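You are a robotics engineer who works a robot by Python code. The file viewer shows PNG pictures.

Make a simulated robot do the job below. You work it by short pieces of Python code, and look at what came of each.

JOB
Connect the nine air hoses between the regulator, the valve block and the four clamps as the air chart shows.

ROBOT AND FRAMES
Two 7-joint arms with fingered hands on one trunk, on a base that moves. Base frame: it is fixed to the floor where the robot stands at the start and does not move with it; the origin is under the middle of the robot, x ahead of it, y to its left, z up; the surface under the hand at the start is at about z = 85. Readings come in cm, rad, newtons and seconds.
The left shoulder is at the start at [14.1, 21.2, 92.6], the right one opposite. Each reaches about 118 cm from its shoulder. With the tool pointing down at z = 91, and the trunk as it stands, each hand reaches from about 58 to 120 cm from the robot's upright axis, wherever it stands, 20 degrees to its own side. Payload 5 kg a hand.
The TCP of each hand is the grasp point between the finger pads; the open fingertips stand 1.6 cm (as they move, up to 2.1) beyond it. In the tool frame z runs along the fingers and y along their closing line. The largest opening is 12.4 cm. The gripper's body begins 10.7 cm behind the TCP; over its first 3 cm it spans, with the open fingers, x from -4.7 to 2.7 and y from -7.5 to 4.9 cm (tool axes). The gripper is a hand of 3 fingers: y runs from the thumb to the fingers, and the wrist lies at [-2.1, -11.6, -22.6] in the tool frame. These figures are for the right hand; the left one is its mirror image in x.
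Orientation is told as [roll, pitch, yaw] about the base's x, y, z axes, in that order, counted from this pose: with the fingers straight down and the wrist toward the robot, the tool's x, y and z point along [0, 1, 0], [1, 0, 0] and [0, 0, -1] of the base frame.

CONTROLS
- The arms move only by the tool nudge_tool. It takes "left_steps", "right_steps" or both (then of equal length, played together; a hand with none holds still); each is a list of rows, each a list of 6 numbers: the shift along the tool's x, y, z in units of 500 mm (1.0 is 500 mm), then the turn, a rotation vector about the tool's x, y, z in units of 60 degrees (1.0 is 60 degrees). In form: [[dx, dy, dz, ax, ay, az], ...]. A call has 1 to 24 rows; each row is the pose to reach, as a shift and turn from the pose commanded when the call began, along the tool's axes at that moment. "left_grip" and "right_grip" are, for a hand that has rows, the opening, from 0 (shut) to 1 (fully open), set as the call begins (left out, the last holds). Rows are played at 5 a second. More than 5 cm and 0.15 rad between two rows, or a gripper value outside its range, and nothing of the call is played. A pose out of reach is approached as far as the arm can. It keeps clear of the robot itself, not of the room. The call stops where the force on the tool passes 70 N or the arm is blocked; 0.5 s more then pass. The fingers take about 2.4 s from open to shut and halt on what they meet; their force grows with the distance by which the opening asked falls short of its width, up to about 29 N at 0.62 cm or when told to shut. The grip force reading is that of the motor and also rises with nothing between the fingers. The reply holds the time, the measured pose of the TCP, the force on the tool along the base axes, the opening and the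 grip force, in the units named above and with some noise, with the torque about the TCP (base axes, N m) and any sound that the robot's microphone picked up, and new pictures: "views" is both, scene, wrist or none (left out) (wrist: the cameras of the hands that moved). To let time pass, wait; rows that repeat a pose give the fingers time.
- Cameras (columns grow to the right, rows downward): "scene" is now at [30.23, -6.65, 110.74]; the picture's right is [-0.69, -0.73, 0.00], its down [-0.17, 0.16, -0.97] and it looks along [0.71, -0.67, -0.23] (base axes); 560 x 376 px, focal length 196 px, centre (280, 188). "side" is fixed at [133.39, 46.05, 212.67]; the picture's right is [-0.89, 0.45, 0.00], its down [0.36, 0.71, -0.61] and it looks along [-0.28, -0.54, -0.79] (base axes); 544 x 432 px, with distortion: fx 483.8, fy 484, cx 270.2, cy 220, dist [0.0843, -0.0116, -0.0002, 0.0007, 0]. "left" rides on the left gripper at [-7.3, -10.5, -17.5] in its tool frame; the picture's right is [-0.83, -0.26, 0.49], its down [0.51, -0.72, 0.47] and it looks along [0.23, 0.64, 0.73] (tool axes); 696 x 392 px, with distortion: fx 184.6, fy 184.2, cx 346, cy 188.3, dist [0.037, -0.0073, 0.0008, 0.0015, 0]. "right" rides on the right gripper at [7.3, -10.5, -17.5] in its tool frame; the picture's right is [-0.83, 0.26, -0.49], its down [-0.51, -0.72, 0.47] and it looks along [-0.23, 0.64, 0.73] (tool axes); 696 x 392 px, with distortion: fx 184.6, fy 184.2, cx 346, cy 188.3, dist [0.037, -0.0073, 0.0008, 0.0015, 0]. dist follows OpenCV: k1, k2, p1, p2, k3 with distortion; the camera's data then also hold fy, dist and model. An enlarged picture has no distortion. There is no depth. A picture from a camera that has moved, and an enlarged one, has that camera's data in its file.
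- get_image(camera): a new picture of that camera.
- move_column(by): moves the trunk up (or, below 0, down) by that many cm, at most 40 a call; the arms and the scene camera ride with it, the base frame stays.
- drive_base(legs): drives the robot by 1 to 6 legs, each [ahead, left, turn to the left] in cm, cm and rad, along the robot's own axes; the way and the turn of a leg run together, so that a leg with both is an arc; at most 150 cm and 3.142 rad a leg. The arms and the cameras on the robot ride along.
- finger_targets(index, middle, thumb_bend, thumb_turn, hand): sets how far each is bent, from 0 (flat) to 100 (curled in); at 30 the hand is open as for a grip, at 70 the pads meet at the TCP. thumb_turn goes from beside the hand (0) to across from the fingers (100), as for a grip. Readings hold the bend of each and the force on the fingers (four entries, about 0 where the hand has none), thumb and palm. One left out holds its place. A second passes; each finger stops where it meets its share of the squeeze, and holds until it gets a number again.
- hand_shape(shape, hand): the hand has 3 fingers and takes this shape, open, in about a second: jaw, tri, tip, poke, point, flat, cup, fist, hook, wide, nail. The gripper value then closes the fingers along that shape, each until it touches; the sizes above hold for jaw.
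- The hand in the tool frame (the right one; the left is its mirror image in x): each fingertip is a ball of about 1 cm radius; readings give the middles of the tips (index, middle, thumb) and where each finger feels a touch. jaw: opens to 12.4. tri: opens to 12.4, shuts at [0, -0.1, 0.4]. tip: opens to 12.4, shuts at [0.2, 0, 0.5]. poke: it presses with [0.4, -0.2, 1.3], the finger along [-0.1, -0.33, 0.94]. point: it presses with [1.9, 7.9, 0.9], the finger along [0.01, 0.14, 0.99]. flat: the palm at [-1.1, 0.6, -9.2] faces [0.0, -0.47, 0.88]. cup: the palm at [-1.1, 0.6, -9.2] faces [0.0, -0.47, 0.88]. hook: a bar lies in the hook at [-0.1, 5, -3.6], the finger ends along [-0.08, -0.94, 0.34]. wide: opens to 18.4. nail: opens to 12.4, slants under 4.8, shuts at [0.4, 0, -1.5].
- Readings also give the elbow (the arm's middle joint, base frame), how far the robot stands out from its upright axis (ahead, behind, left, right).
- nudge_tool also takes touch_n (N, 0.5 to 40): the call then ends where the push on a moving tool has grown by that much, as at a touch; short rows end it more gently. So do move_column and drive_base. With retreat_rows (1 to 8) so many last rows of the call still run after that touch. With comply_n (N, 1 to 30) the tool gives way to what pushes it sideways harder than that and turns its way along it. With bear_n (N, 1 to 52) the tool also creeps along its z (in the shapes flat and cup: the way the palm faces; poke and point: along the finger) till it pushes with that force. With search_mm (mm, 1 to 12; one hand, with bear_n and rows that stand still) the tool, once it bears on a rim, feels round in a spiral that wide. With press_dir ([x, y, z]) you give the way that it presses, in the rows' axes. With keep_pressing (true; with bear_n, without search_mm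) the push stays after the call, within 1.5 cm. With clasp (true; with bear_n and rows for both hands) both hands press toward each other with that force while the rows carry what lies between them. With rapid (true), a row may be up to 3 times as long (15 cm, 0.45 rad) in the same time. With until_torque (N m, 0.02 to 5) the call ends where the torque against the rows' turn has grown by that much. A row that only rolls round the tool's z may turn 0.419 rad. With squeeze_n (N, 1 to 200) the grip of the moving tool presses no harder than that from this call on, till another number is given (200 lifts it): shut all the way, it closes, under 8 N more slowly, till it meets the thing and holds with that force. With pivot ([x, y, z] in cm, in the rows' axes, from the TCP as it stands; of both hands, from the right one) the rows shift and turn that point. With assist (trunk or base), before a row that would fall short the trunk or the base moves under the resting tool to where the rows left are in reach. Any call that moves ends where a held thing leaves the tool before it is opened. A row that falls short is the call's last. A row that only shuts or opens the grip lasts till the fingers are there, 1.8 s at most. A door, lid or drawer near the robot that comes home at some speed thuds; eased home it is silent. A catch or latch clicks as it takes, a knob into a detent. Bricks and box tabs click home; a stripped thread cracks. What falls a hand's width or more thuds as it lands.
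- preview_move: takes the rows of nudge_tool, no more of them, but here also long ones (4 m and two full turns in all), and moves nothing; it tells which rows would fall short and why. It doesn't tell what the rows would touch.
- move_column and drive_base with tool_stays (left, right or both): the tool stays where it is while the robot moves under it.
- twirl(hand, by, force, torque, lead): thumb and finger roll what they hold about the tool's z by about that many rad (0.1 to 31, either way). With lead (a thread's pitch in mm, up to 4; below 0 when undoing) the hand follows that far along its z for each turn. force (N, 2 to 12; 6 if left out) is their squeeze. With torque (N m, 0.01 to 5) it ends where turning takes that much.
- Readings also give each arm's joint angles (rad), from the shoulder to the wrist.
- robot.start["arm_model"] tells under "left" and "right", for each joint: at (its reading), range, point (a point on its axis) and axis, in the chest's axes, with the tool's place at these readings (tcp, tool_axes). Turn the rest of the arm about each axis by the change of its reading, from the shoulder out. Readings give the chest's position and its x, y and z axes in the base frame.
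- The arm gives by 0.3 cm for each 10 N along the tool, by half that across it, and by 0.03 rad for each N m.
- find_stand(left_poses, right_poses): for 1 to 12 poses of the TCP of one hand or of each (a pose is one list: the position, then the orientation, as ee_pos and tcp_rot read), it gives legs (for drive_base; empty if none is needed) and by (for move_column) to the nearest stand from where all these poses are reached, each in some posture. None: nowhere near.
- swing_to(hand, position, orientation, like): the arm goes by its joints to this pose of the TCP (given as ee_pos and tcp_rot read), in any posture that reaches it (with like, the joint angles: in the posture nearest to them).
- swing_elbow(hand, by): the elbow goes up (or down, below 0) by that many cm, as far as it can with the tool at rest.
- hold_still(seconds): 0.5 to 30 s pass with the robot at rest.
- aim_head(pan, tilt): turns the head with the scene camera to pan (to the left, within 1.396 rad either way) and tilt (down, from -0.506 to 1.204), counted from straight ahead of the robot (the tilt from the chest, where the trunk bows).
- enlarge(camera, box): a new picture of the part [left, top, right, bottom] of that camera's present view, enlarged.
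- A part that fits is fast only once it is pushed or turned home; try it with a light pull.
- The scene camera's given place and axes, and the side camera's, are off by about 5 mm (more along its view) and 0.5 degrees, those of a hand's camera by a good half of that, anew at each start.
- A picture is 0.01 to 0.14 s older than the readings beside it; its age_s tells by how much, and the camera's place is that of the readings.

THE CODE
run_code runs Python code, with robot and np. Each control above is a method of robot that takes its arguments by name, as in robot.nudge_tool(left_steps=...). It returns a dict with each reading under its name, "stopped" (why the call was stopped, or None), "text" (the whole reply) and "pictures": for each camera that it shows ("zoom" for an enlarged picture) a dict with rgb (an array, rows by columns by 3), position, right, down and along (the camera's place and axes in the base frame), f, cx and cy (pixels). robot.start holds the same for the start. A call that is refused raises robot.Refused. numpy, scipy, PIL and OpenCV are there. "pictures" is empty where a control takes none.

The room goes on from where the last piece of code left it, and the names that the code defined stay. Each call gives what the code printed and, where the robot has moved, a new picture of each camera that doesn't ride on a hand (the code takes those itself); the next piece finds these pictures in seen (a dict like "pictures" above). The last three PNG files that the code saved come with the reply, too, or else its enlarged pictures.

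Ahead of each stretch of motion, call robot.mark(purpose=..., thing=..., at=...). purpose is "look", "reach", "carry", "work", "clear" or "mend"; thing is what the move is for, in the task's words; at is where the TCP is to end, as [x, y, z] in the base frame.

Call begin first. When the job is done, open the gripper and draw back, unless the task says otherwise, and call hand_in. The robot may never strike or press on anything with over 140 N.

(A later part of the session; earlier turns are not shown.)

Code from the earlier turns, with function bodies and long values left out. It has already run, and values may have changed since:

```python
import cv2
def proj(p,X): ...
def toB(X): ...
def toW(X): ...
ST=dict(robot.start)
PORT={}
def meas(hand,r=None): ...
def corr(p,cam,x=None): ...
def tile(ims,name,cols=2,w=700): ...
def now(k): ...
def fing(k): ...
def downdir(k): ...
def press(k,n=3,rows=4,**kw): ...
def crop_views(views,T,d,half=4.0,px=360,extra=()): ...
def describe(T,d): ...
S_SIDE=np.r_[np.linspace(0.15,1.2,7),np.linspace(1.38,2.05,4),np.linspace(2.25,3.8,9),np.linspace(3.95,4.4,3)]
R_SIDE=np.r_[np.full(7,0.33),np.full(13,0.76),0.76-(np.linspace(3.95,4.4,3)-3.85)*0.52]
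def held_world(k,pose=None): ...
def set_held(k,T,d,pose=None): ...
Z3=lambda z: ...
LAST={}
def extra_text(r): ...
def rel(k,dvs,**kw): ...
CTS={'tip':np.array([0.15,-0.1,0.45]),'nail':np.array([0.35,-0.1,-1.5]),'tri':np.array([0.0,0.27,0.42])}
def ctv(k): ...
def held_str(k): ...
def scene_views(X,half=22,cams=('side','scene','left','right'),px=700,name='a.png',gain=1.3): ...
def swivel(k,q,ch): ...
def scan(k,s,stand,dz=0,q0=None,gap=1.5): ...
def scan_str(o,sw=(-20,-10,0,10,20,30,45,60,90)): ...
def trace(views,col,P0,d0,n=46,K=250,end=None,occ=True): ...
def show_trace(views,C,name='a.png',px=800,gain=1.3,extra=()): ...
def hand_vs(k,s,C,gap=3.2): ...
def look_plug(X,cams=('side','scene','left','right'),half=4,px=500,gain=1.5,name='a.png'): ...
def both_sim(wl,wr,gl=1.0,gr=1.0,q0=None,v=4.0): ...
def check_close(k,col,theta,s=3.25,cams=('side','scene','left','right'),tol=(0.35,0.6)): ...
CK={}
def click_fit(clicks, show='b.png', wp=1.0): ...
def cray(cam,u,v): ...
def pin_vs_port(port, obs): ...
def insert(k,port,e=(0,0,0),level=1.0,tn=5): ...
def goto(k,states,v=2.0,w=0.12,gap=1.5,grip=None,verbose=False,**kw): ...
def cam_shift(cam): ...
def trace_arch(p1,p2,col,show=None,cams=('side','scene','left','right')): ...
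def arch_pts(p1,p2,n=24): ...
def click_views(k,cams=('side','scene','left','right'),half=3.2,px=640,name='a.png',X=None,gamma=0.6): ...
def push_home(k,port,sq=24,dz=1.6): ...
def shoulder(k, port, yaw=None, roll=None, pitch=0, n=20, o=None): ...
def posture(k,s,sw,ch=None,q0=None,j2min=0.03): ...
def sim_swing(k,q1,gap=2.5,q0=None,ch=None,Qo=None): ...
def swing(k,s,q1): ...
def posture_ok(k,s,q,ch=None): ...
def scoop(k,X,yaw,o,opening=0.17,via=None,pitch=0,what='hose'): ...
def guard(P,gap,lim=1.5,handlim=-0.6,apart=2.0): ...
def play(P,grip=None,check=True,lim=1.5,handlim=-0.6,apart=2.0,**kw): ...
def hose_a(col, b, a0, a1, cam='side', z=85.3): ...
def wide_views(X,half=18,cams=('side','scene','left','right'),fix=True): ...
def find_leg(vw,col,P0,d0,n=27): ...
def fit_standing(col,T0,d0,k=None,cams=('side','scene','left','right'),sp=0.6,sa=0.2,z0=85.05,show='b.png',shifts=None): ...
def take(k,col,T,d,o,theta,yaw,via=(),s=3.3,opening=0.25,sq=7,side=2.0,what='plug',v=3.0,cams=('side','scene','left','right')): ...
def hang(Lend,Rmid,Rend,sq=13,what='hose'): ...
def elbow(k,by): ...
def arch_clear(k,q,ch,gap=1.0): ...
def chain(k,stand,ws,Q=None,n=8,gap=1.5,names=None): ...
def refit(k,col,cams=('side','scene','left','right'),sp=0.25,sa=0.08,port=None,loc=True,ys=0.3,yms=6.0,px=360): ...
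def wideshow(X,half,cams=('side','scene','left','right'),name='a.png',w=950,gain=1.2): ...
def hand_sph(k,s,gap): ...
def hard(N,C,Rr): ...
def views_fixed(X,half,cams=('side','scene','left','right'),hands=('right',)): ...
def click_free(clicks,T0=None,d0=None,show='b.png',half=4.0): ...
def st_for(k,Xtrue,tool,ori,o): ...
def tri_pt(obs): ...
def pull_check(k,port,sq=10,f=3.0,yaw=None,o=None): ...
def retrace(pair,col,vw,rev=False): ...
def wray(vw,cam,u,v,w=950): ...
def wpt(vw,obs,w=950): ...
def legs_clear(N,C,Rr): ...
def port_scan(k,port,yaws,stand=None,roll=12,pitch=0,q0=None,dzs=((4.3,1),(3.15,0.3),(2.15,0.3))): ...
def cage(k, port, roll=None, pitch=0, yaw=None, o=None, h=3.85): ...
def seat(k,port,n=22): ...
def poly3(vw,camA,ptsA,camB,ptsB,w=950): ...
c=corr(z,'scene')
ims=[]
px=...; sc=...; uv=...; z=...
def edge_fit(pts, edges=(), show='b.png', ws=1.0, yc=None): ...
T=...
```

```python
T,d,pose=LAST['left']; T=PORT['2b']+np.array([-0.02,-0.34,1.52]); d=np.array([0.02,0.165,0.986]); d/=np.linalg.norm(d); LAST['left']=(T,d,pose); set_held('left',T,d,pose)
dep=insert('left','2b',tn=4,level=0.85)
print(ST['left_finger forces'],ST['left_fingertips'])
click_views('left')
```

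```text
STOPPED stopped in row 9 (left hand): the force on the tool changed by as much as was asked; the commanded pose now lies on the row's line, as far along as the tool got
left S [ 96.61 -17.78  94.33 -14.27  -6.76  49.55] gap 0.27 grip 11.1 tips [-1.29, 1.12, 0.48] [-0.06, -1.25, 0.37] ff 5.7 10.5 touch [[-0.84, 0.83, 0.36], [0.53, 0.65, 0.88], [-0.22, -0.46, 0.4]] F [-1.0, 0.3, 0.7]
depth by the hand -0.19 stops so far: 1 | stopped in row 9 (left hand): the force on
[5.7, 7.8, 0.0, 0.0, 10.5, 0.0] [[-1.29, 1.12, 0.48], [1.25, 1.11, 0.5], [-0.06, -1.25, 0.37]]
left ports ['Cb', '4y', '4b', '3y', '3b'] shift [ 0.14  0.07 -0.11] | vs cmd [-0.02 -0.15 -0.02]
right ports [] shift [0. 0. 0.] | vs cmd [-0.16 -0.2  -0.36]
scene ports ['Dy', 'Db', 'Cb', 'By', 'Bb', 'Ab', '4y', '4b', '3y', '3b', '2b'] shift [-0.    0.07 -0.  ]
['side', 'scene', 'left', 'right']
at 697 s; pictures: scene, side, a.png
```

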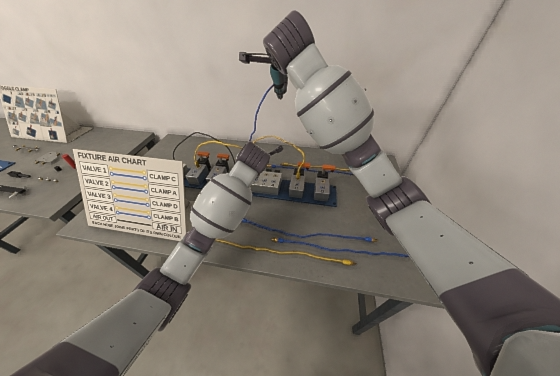

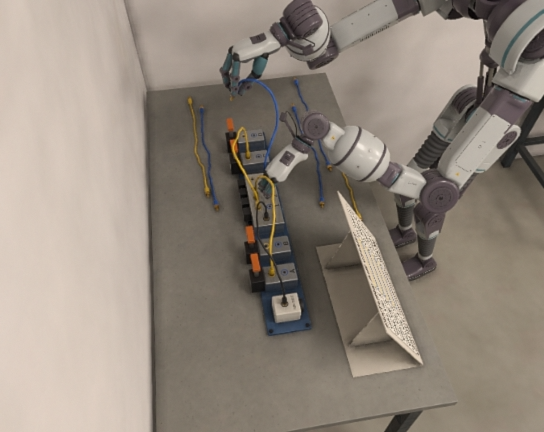

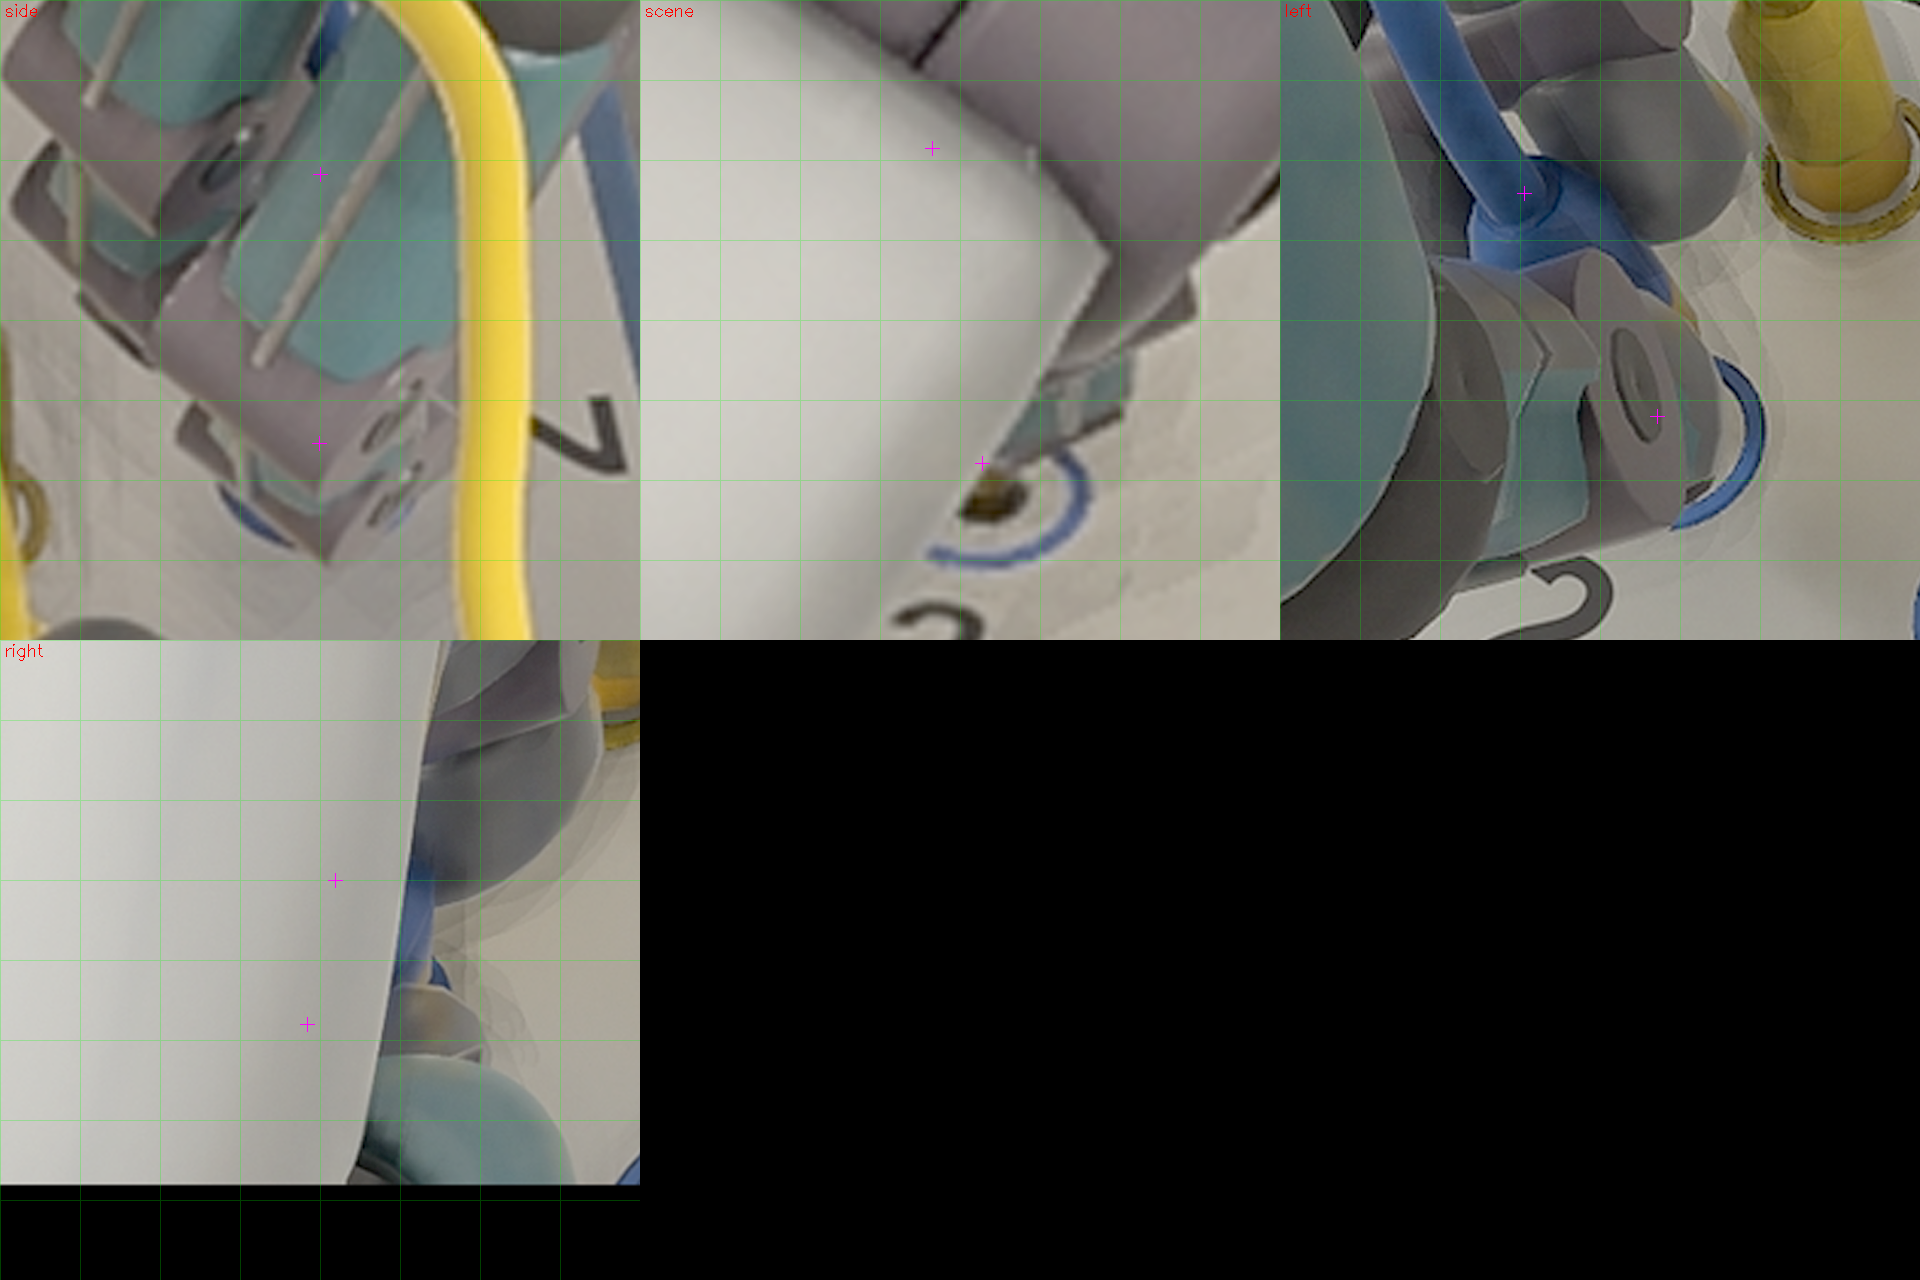

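```python
z0=now('left')[2]
r=press('left',n=5,rows=4); print(extra_text(r)); fing('left'); print('sank',z0-now('left')[2],toB(np.array(ST['left_mean force'])),ST['left_finger forces'],ST['left_fingertips'])
click_views('left',cams=('side','scene','left'),half=2.2,X=PORT['2b']+Z3(1.2))
```

```text
stops so far: 1
left S [ 96.6  -17.8   94.39 -14.5   -6.99  49.43] gap 0.27 grip 11.3 tips [-1.29, 1.12, 0.48] [-0.06, -1.25, 0.37] ff 5.5 10.6 touch [[-0.83, 0.84, 0.33], [0.58, 0.56, 0.73], [-0.18, -0.38, 0.44]] F [-0.28, 0.74, 3.43]
sank -0.06168131091931173 [-0.48  0.63  3.43] [5.5, 6.7, 0.1, 0.0, 10.6, 0.1] [[-1.29, 1.12, 0.48], [1.25, 1.11, 0.5], [-0.06, -1.25, 0.37]]
left ports ['Cb', '4y', '4b', '3y', '3b'] shift [ 0.02  0.06 -0.08] | vs cmd [ 0.02 -0.22 -0.13]
scene ports ['Dy', 'Db', 'Cb', 'By', 'Bb', 'Ab', '4y', '4b', '3y', '3b'] shift [-0.01  0.07 -0.01]
['side', 'scene', 'left']
at 698 s; pictures: scene, side, a.png
```

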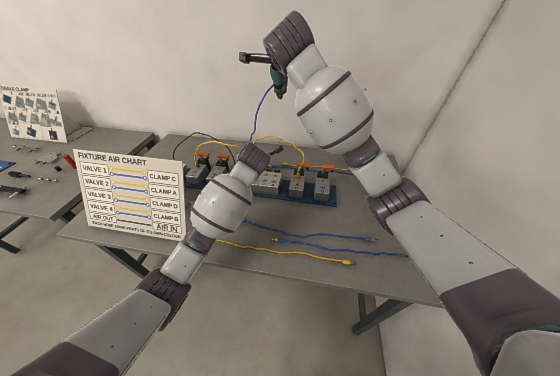

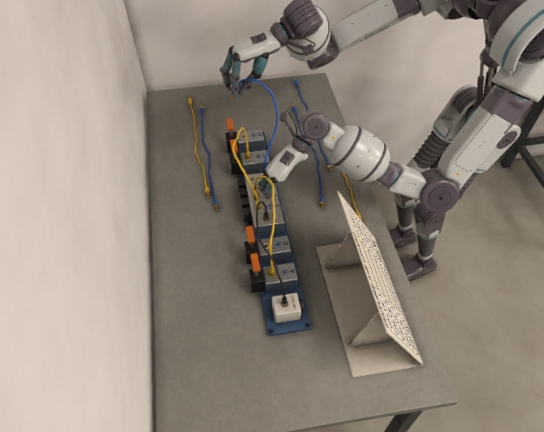

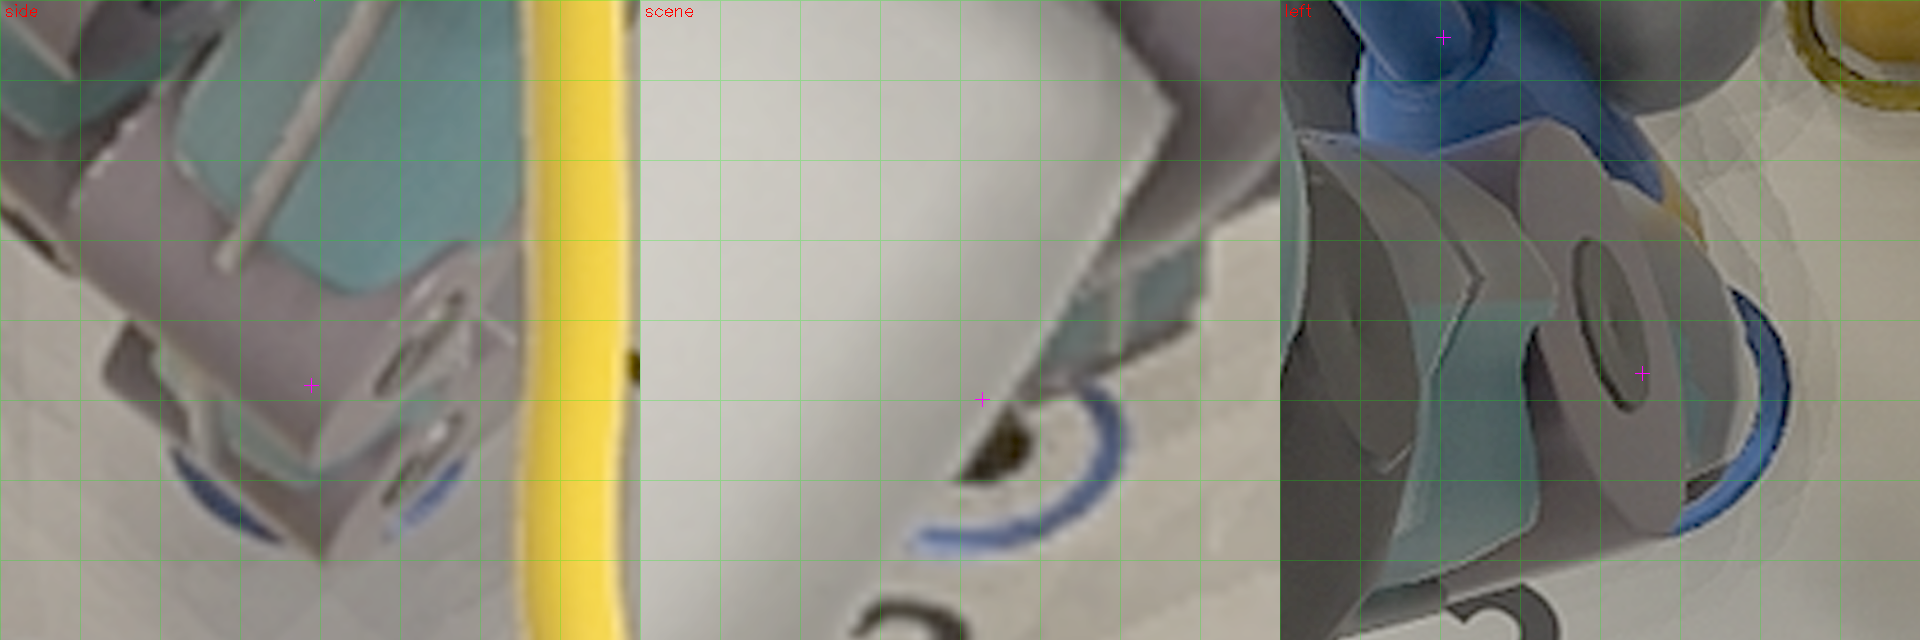

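```python
print({k:v for k,v in ST.items() if k.startswith('left') and ('orque' in k or 'force' in k or 'touch' in k)})
print(r['text'][:1500])
vw=wideshow(PORT['2b']+np.array([2,0,3]),6,cams=('side','left','right','scene'))
```

```text
{'left_wrist_force': [-0.4, 0.2, 5.4], 'left_torque': [0.01, -0.03, 0.02], 'left_grip_force': 11.3, 'left_finger forces': [5.5, 6.7, 0.1, 0.0, 10.6, 0.1], 'left_mean force': [-0.28, 0.74, 3.43], 'left_touch': [[-0.83, 0.84, 0.33], [0.58, 0.56, 0.73], [-0.18, -0.38, 0.44]]}
time: 697.8
left_ee_pos: [86.8, -45.44, 94.76]
left_tcp_rot: [-0.253, -0.122, 0.565]
left_wrist_force: [-0.4, 0.2, 5.4]
left_mean force: [-0.28, 0.74, 3.43]
left_torque: [0.01, -0.03, 0.02]
left_finger_gap: 0.27
left_grip_force: 11.3
left_shape: tri
left_bend: [69.0, 69.0, 69.0, 100.0]
left_finger forces: [5.5, 6.7, 0.1, 0.0, 10.6, 0.1]
left_fingertips: [[-1.29, 1.12, 0.48], [1.25, 1.11, 0.5], [-0.06, -1.25, 0.37]]
left_touch: [[-0.83, 0.84, 0.33], [0.58, 0.56, 0.73], [-0.18, -0.38, 0.44]]
left_joint angles: [0.817, 0.236, -0.538, 1.742, -0.15, -1.6, 1.218]
left_elbow: [40.99, -19.78, 95.93]
right_ee_pos: [90.68, -57.49, 126.96]
right_tcp_rot: [0.073, -0.413, -0.231]
right_wrist_force: [-0.3, 0.9, -1.2]
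right_mean force: [0.08, -0.12, -0.35]
right_torque: [0.01, 0.0, -0.02]
right_finger_gap: 0.0
right_grip_force: 6.1
right_shape: tri
right_bend: [68.0, 70.0, 68.0, 100.0]
right_finger forces: [7.5, 6.4, 0.0, 0.0, 8.0, 0.0]
right_fingertips: [[1.31, 0.79, 0.58], [-1.18, 0.91, 0.47], [0.04, -1.53, 0.44]]
right_touch: [[0.7, 0.39, 0.71], [-0.59, 0.43, 0.76], [0.02, -0.73, 0.41]]
right_joint angles: [1.316, 0.216, -0.651, 1.744, 0.138, -1.627, 0.766]
right_elbow: [48.56, -81.03, 113.12]
left joints allow a turn about the tool's z of: [4.538, -1.396]
trunk travel left (down, up): [-52.5, 3.8]
robot x, y, heading: [7.05, -46.15, -0.121]
stands out: [88.8, 26.0, 38.9, 37.7]
chest position: [8.14, -46.59, 134.8]
chest axes: [[0.958, -0.1162, -0.262], [0.1204, 0.9927, 0.0], [0.2601, -0
['side', 'left', 'right', 'scene']
at 698 s; pictures: a.png
```

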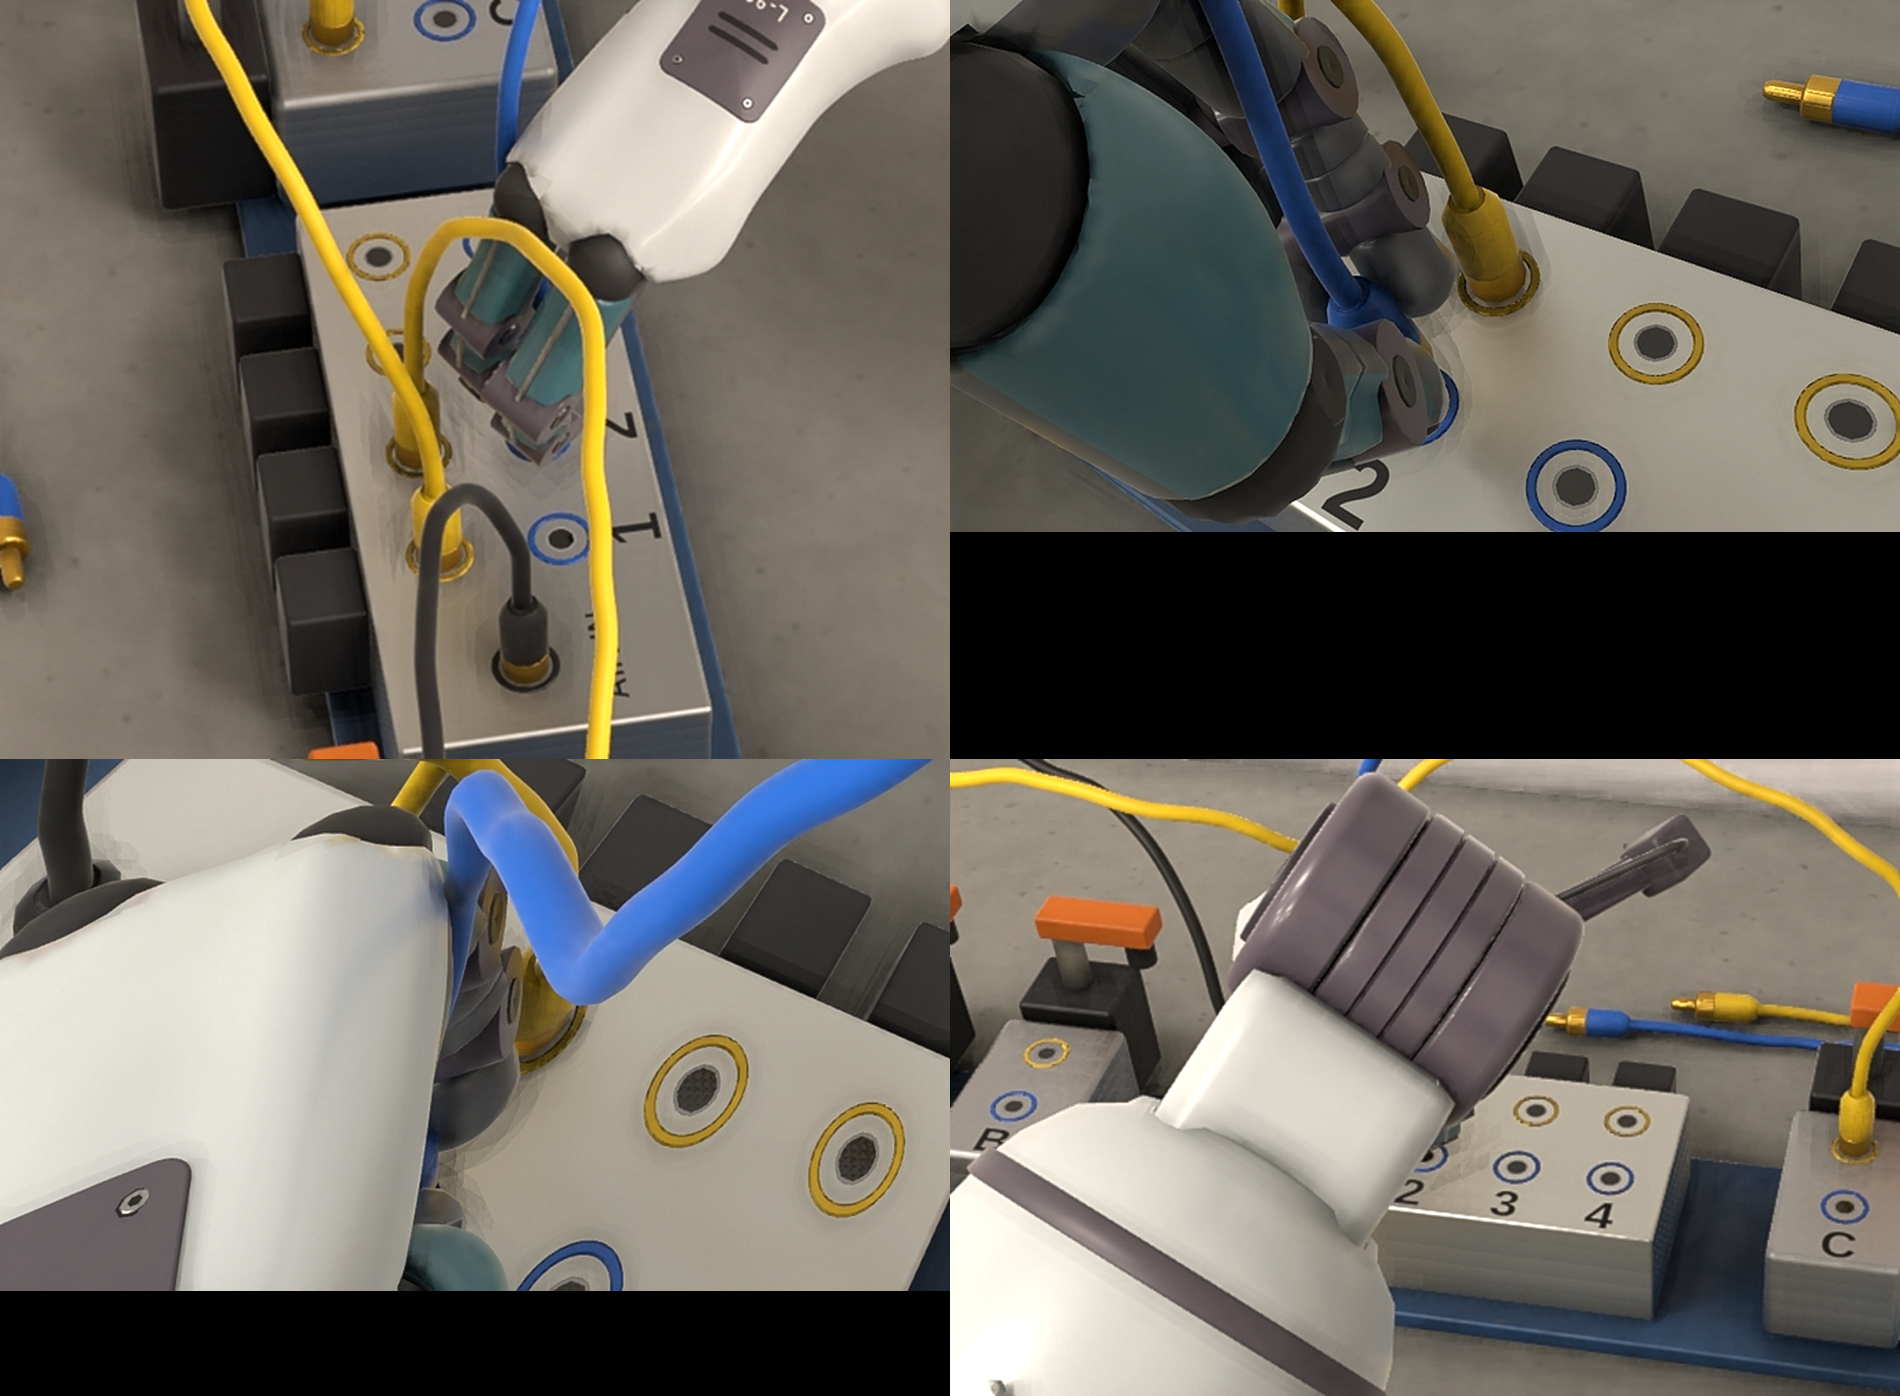

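```python
z0=now('left')[2]; dv=np.array([-0.28,-0.22,0])
robot.mark(purpose='work',thing='plug into port 2b',at=toW(PORT['2b']+Z3(2.7)).tolist())
r=rel('left',[Z3(0.25)+0.2*dv,Z3(0.3)+dv,dv+Z3(0.1),dv+Z3(-0.2),dv+Z3(-0.5),dv+Z3(-0.8),dv+Z3(-1.1)],touch_n=7); fing('left'); print('sank',z0-now('left')[2])
click_views('left',cams=('side','scene','left'),half=2.2,X=PORT['2b']+Z3(1.2))
```

```text
> stops so far: 1 | stopped in row 6 (left hand): the force on the tool changed by as much as was asked; the commanded pose now lies on the row's line, as far along as the tool got
left S [ 96.4  -18.12  94.29 -14.27  -6.76  49.43] gap 0.27 grip 11.3 tips [-1.29, 1.12, 0.48] [-0.14, -1.1, 0.27] ff 6.6 10.2 touch [[-0.76, 0.84, 0.4], [0.6, 0.69, 0.96], [-0.25, -0.26, 0.36]] F [-0.2, 2.3, 1.6]
sank 0.10168131091931798
left ports ['Cb', '4y', '4b', '3y', '3b'] shift [ 0.16 -0.1  -0.15] | vs cmd [-0.1  -0.16 -0.04]
scene ports ['Dy', 'Db', 'Cb', 'By', 'Bb', 'Ab', '4y', '4b', '3y', '3b'] shift [-0.    0.07 -0.  ]
['side', 'scene', 'left']
at 700 s; pictures: scene, side, a.png
```

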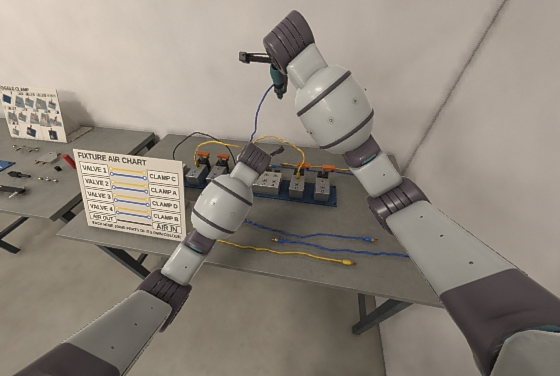

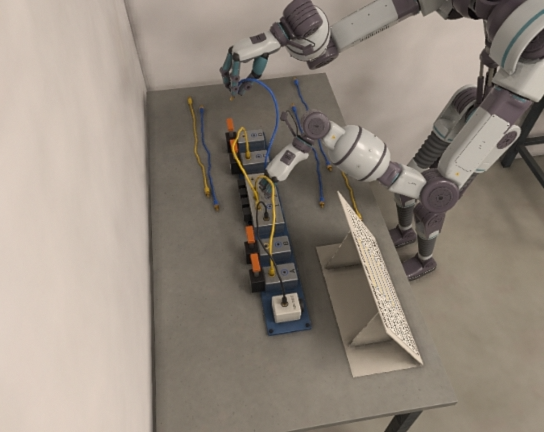

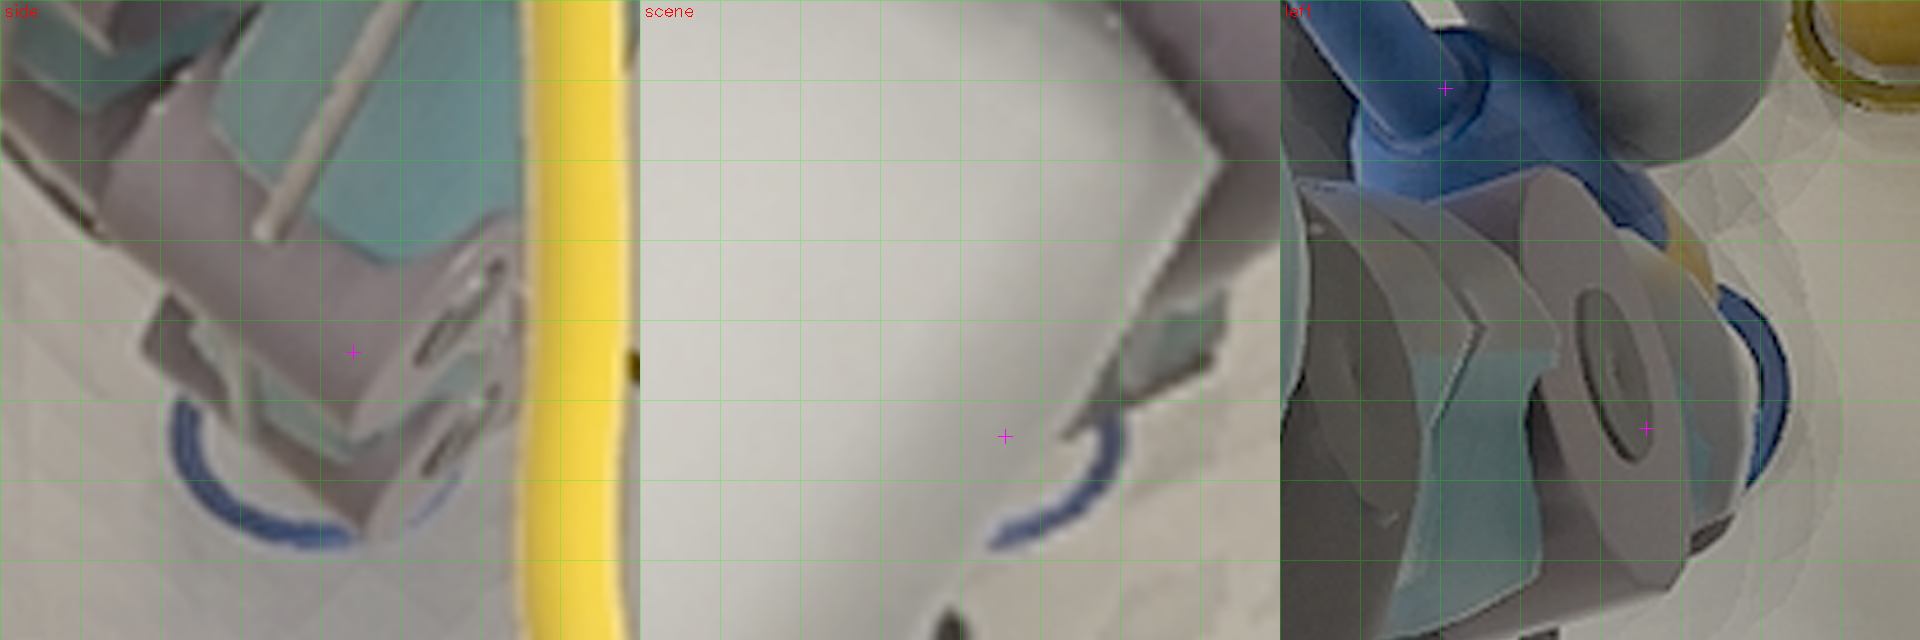

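```python
robot.mark(purpose='work',thing='press the plug home in port 2b',at=toW(PORT['2b']+Z3(2.1)).tolist())
z0=now('left')[2]; dv=np.array([0.14,0.2,0])
r=rel('left',[dv*0.6,dv,dv,dv],bear_n=10,press_dir=downdir('left'),left_grip=0.0,squeeze_n=13); fing('left'); print('sank',z0-now('left')[2],toB(np.array(ST['left_mean force'])),ST['left_finger forces'],ST['left_fingertips'])
F=toB(np.array(ST['left_mean force']))
if np.linalg.norm(F[:2])<2.0:
    r=press('left',n=18,rows=5); print(extra_text(r)); fing('left'); print('sank',z0-now('left')[2],toB(np.array(ST['left_mean force'])),ST['left_finger forces'],ST['left_fingertips'])
click_views('left',cams=('side','scene','left'),half=2.6,X=PORT['2b']+Z3(1.6))
```

```text
> stops so far: 1
left S [ 96.35 -18.06  94.2  -14.5   -6.93  49.49] gap 0.28 grip 13.1 tips [-1.29, 1.12, 0.48] [-0.14, -1.1, 0.27] ff 7.1 13.9 touch [[-0.87, 0.83, 0.4], [0.58, 0.63, 0.81], [-0.15, -0.3, 0.45]] F [-1.54, 0.85, 8.6]
sank 0.08863598265115513 [-1.72  0.36  8.6 ] [7.1, 9.2, 0.0, 0.0, 13.9, 0.0] [[-1.29, 1.12, 0.48], [1.25, 1.02, 0.51], [-0.14, -1.1, 0.27]]
stops so far: 1
left S [ 96.21 -17.91  94.05 -14.78  -7.28  49.37] gap 0.33 grip 13.0 tips [-1.29, 1.12, 0.48] [-0.06, -0.98, 0.24] ff 9.4 15.2 touch [[-0.81, 0.82, 0.43], [0.55, 0.74, 0.85], [-0.22, -0.17, 0.47]] F [-2.81, 1.81, 14.85]
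sank 0.23620020989706347 [-3.22  0.91 14.85] [9.4, 11.7, 0.0, 0.0, 15.2, 0.0] [[-1.29, 1.12, 0.48], [1.31, 0.98, 0.53], [-0.06, -0.98, 0.24]]
left ports ['Cb', '4y', '4b', '3y', '3b'] shift [ 0.04 -0.07 -0.05] | vs cmd [ 0.06 -0.27 -0.12]
scene ports ['Dy', 'Db', 'Cb', 'By', 'Bb', 'Ab', '4y', '4b', '3y', '3b'] shift [-0.    0.07  0.01]
['side', 'scene', 'left']
at 702 s; pictures: scene, side, a.png
```

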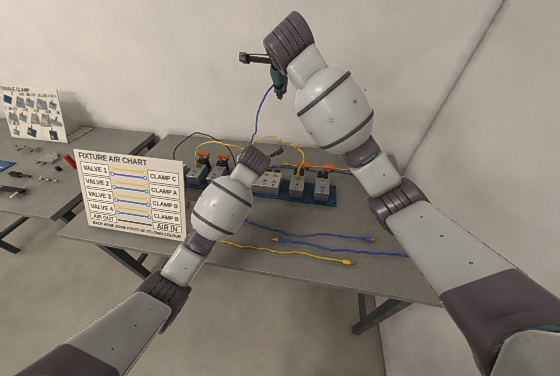

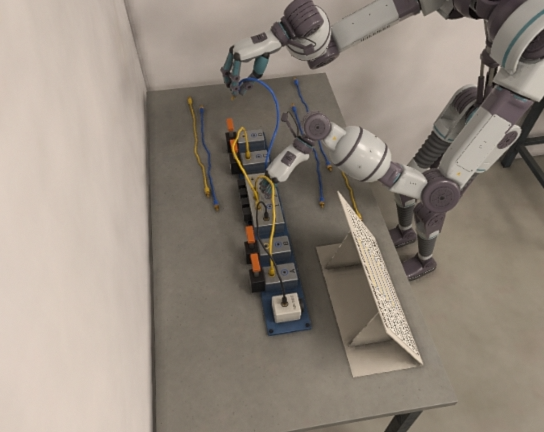

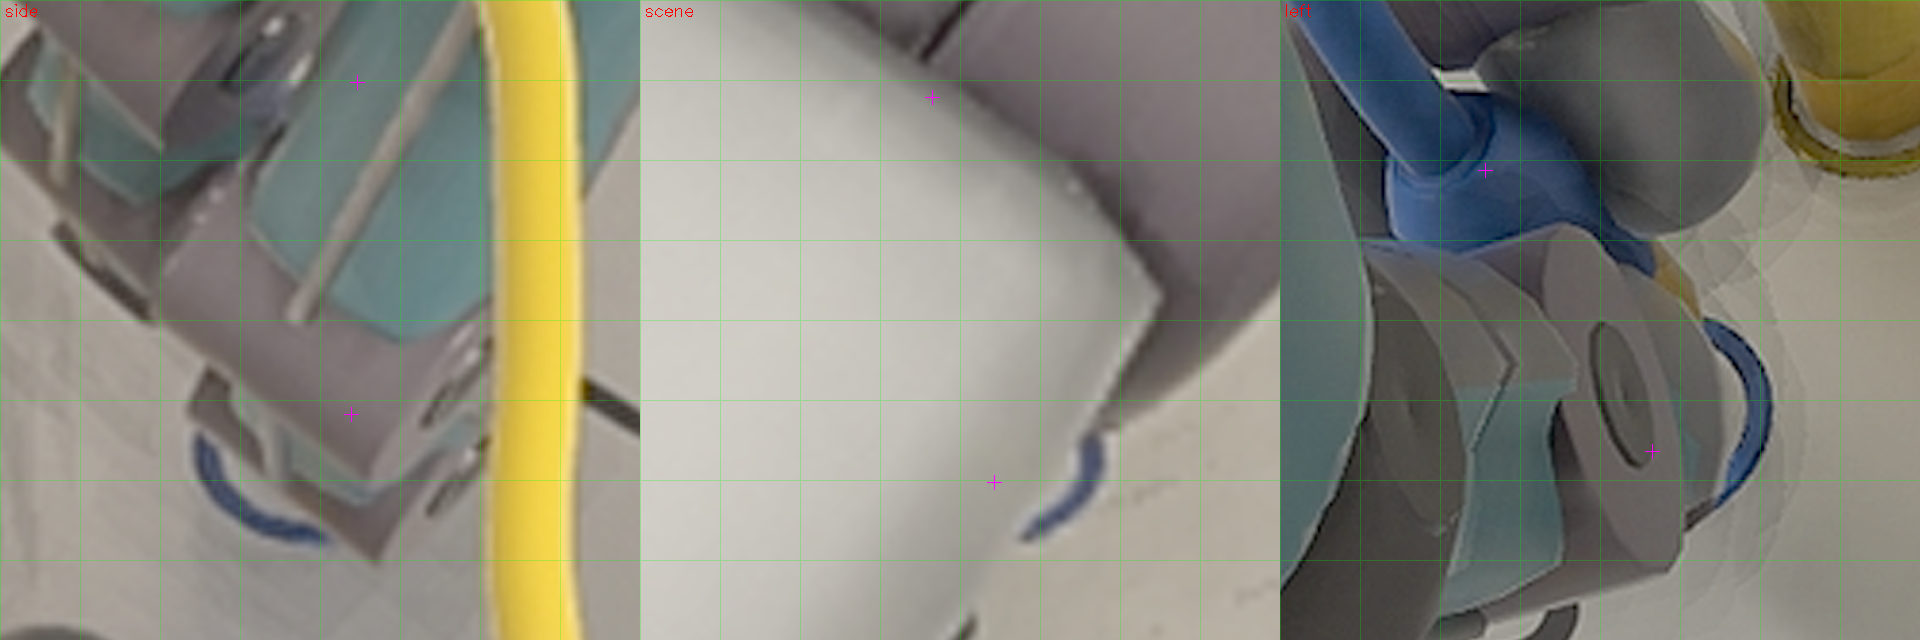

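```python
z0=now('left')[2]; dv=np.array([0.55,-0.1,0])
r=rel('left',[dv*0.4,dv*0.8,dv,dv,dv],bear_n=16,press_dir=downdir('left')); fing('left'); print('sank',z0-now('left')[2],toB(np.array(ST['left_mean force'])),ST['left_finger forces'],ST['left_fingertips'])
click_views('left',cams=('side','scene','left'),half=2.6,X=PORT['2b']+Z3(1.6))
```

```text
> stops so far: 1
left S [ 96.74 -17.95  94.05 -14.21  -6.99  49.43] gap 0.42 grip 12.7 tips [-1.29, 1.12, 0.48] [-0.26, -0.92, 0.16] ff 11.0 18.0 touch [[-0.76, 1.04, 0.24], [0.66, 0.56, 1.2], [-0.2, -0.21, 0.43]] F [-7.15, 5.9, 14.91]
sank 0.0026351750063611235 [-8.57  3.54 14.91] [11.0, 18.5, 0.1, 0.0, 18.0, 0.0] [[-1.29, 1.12, 0.48], [1.26, 1.0, 0.44], [-0.26, -0.92, 0.16]]
left ports ['Cb', '4y', '4b', '3y', '3b'] shift [ 0.09  0.02 -0.13] | vs cmd [-0.06 -0.21 -0.09]
scene ports ['Dy', 'Db', 'Cb', 'By', 'Bb', 'Ab', '4y', '4b', '3y', '3b'] shift [-0.02  0.07 -0.01]
['side', 'scene', 'left']
at 703 s; pictures: scene, side, a.png
```

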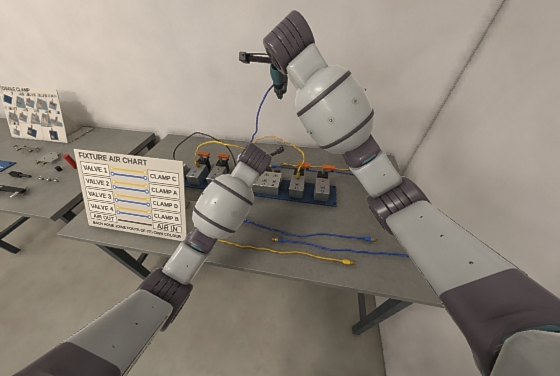

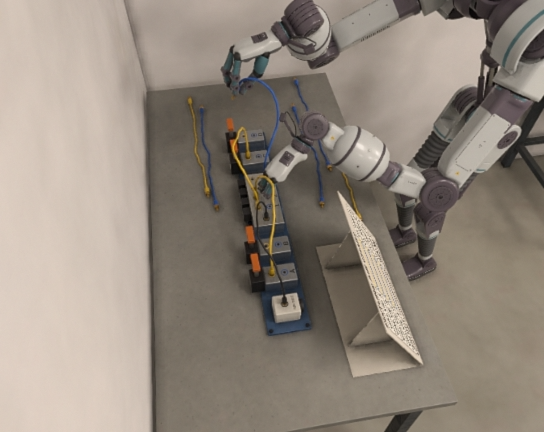

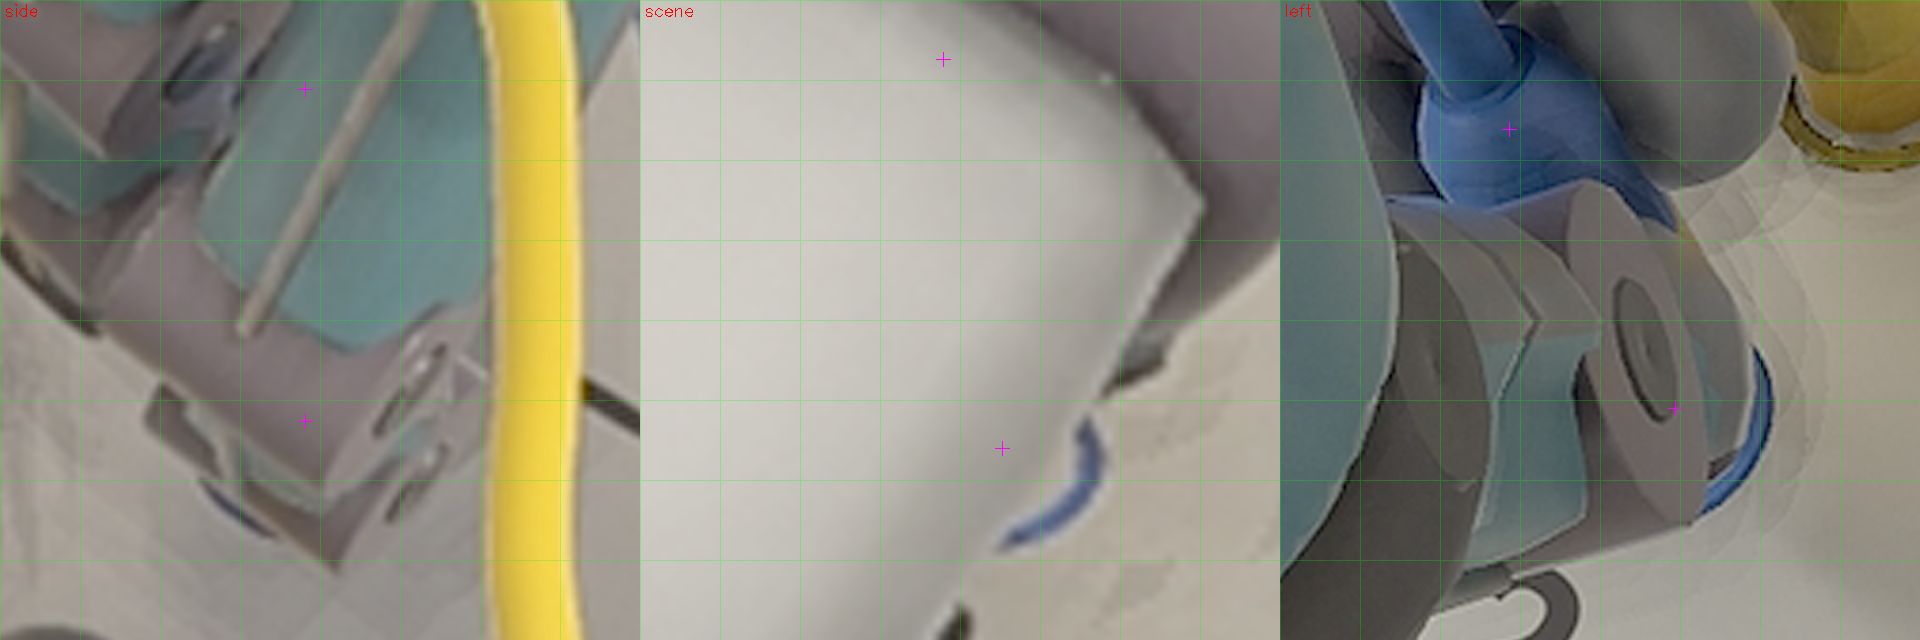

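```python
print(toB(np.array(ST['left_torque'])),toB(np.array(ST['left_wrist_force'])))
p,Rm=meas('left'); print('tcp',toB(p),'port',PORT['2b'])
vw=wideshow(PORT['2b']+np.array([1,0,2.5]),4,cams=('side','left','right','scene'))
```

```text
[ 0.14  0.14 -0.02] [-7.8   3.26 15.3 ]
tcp [ 96.45 -18.12  94.42] port [ 96.66 -17.97  91.13]
['side', 'left', 'right', 'scene']
at 703 s; pictures: a.png
```

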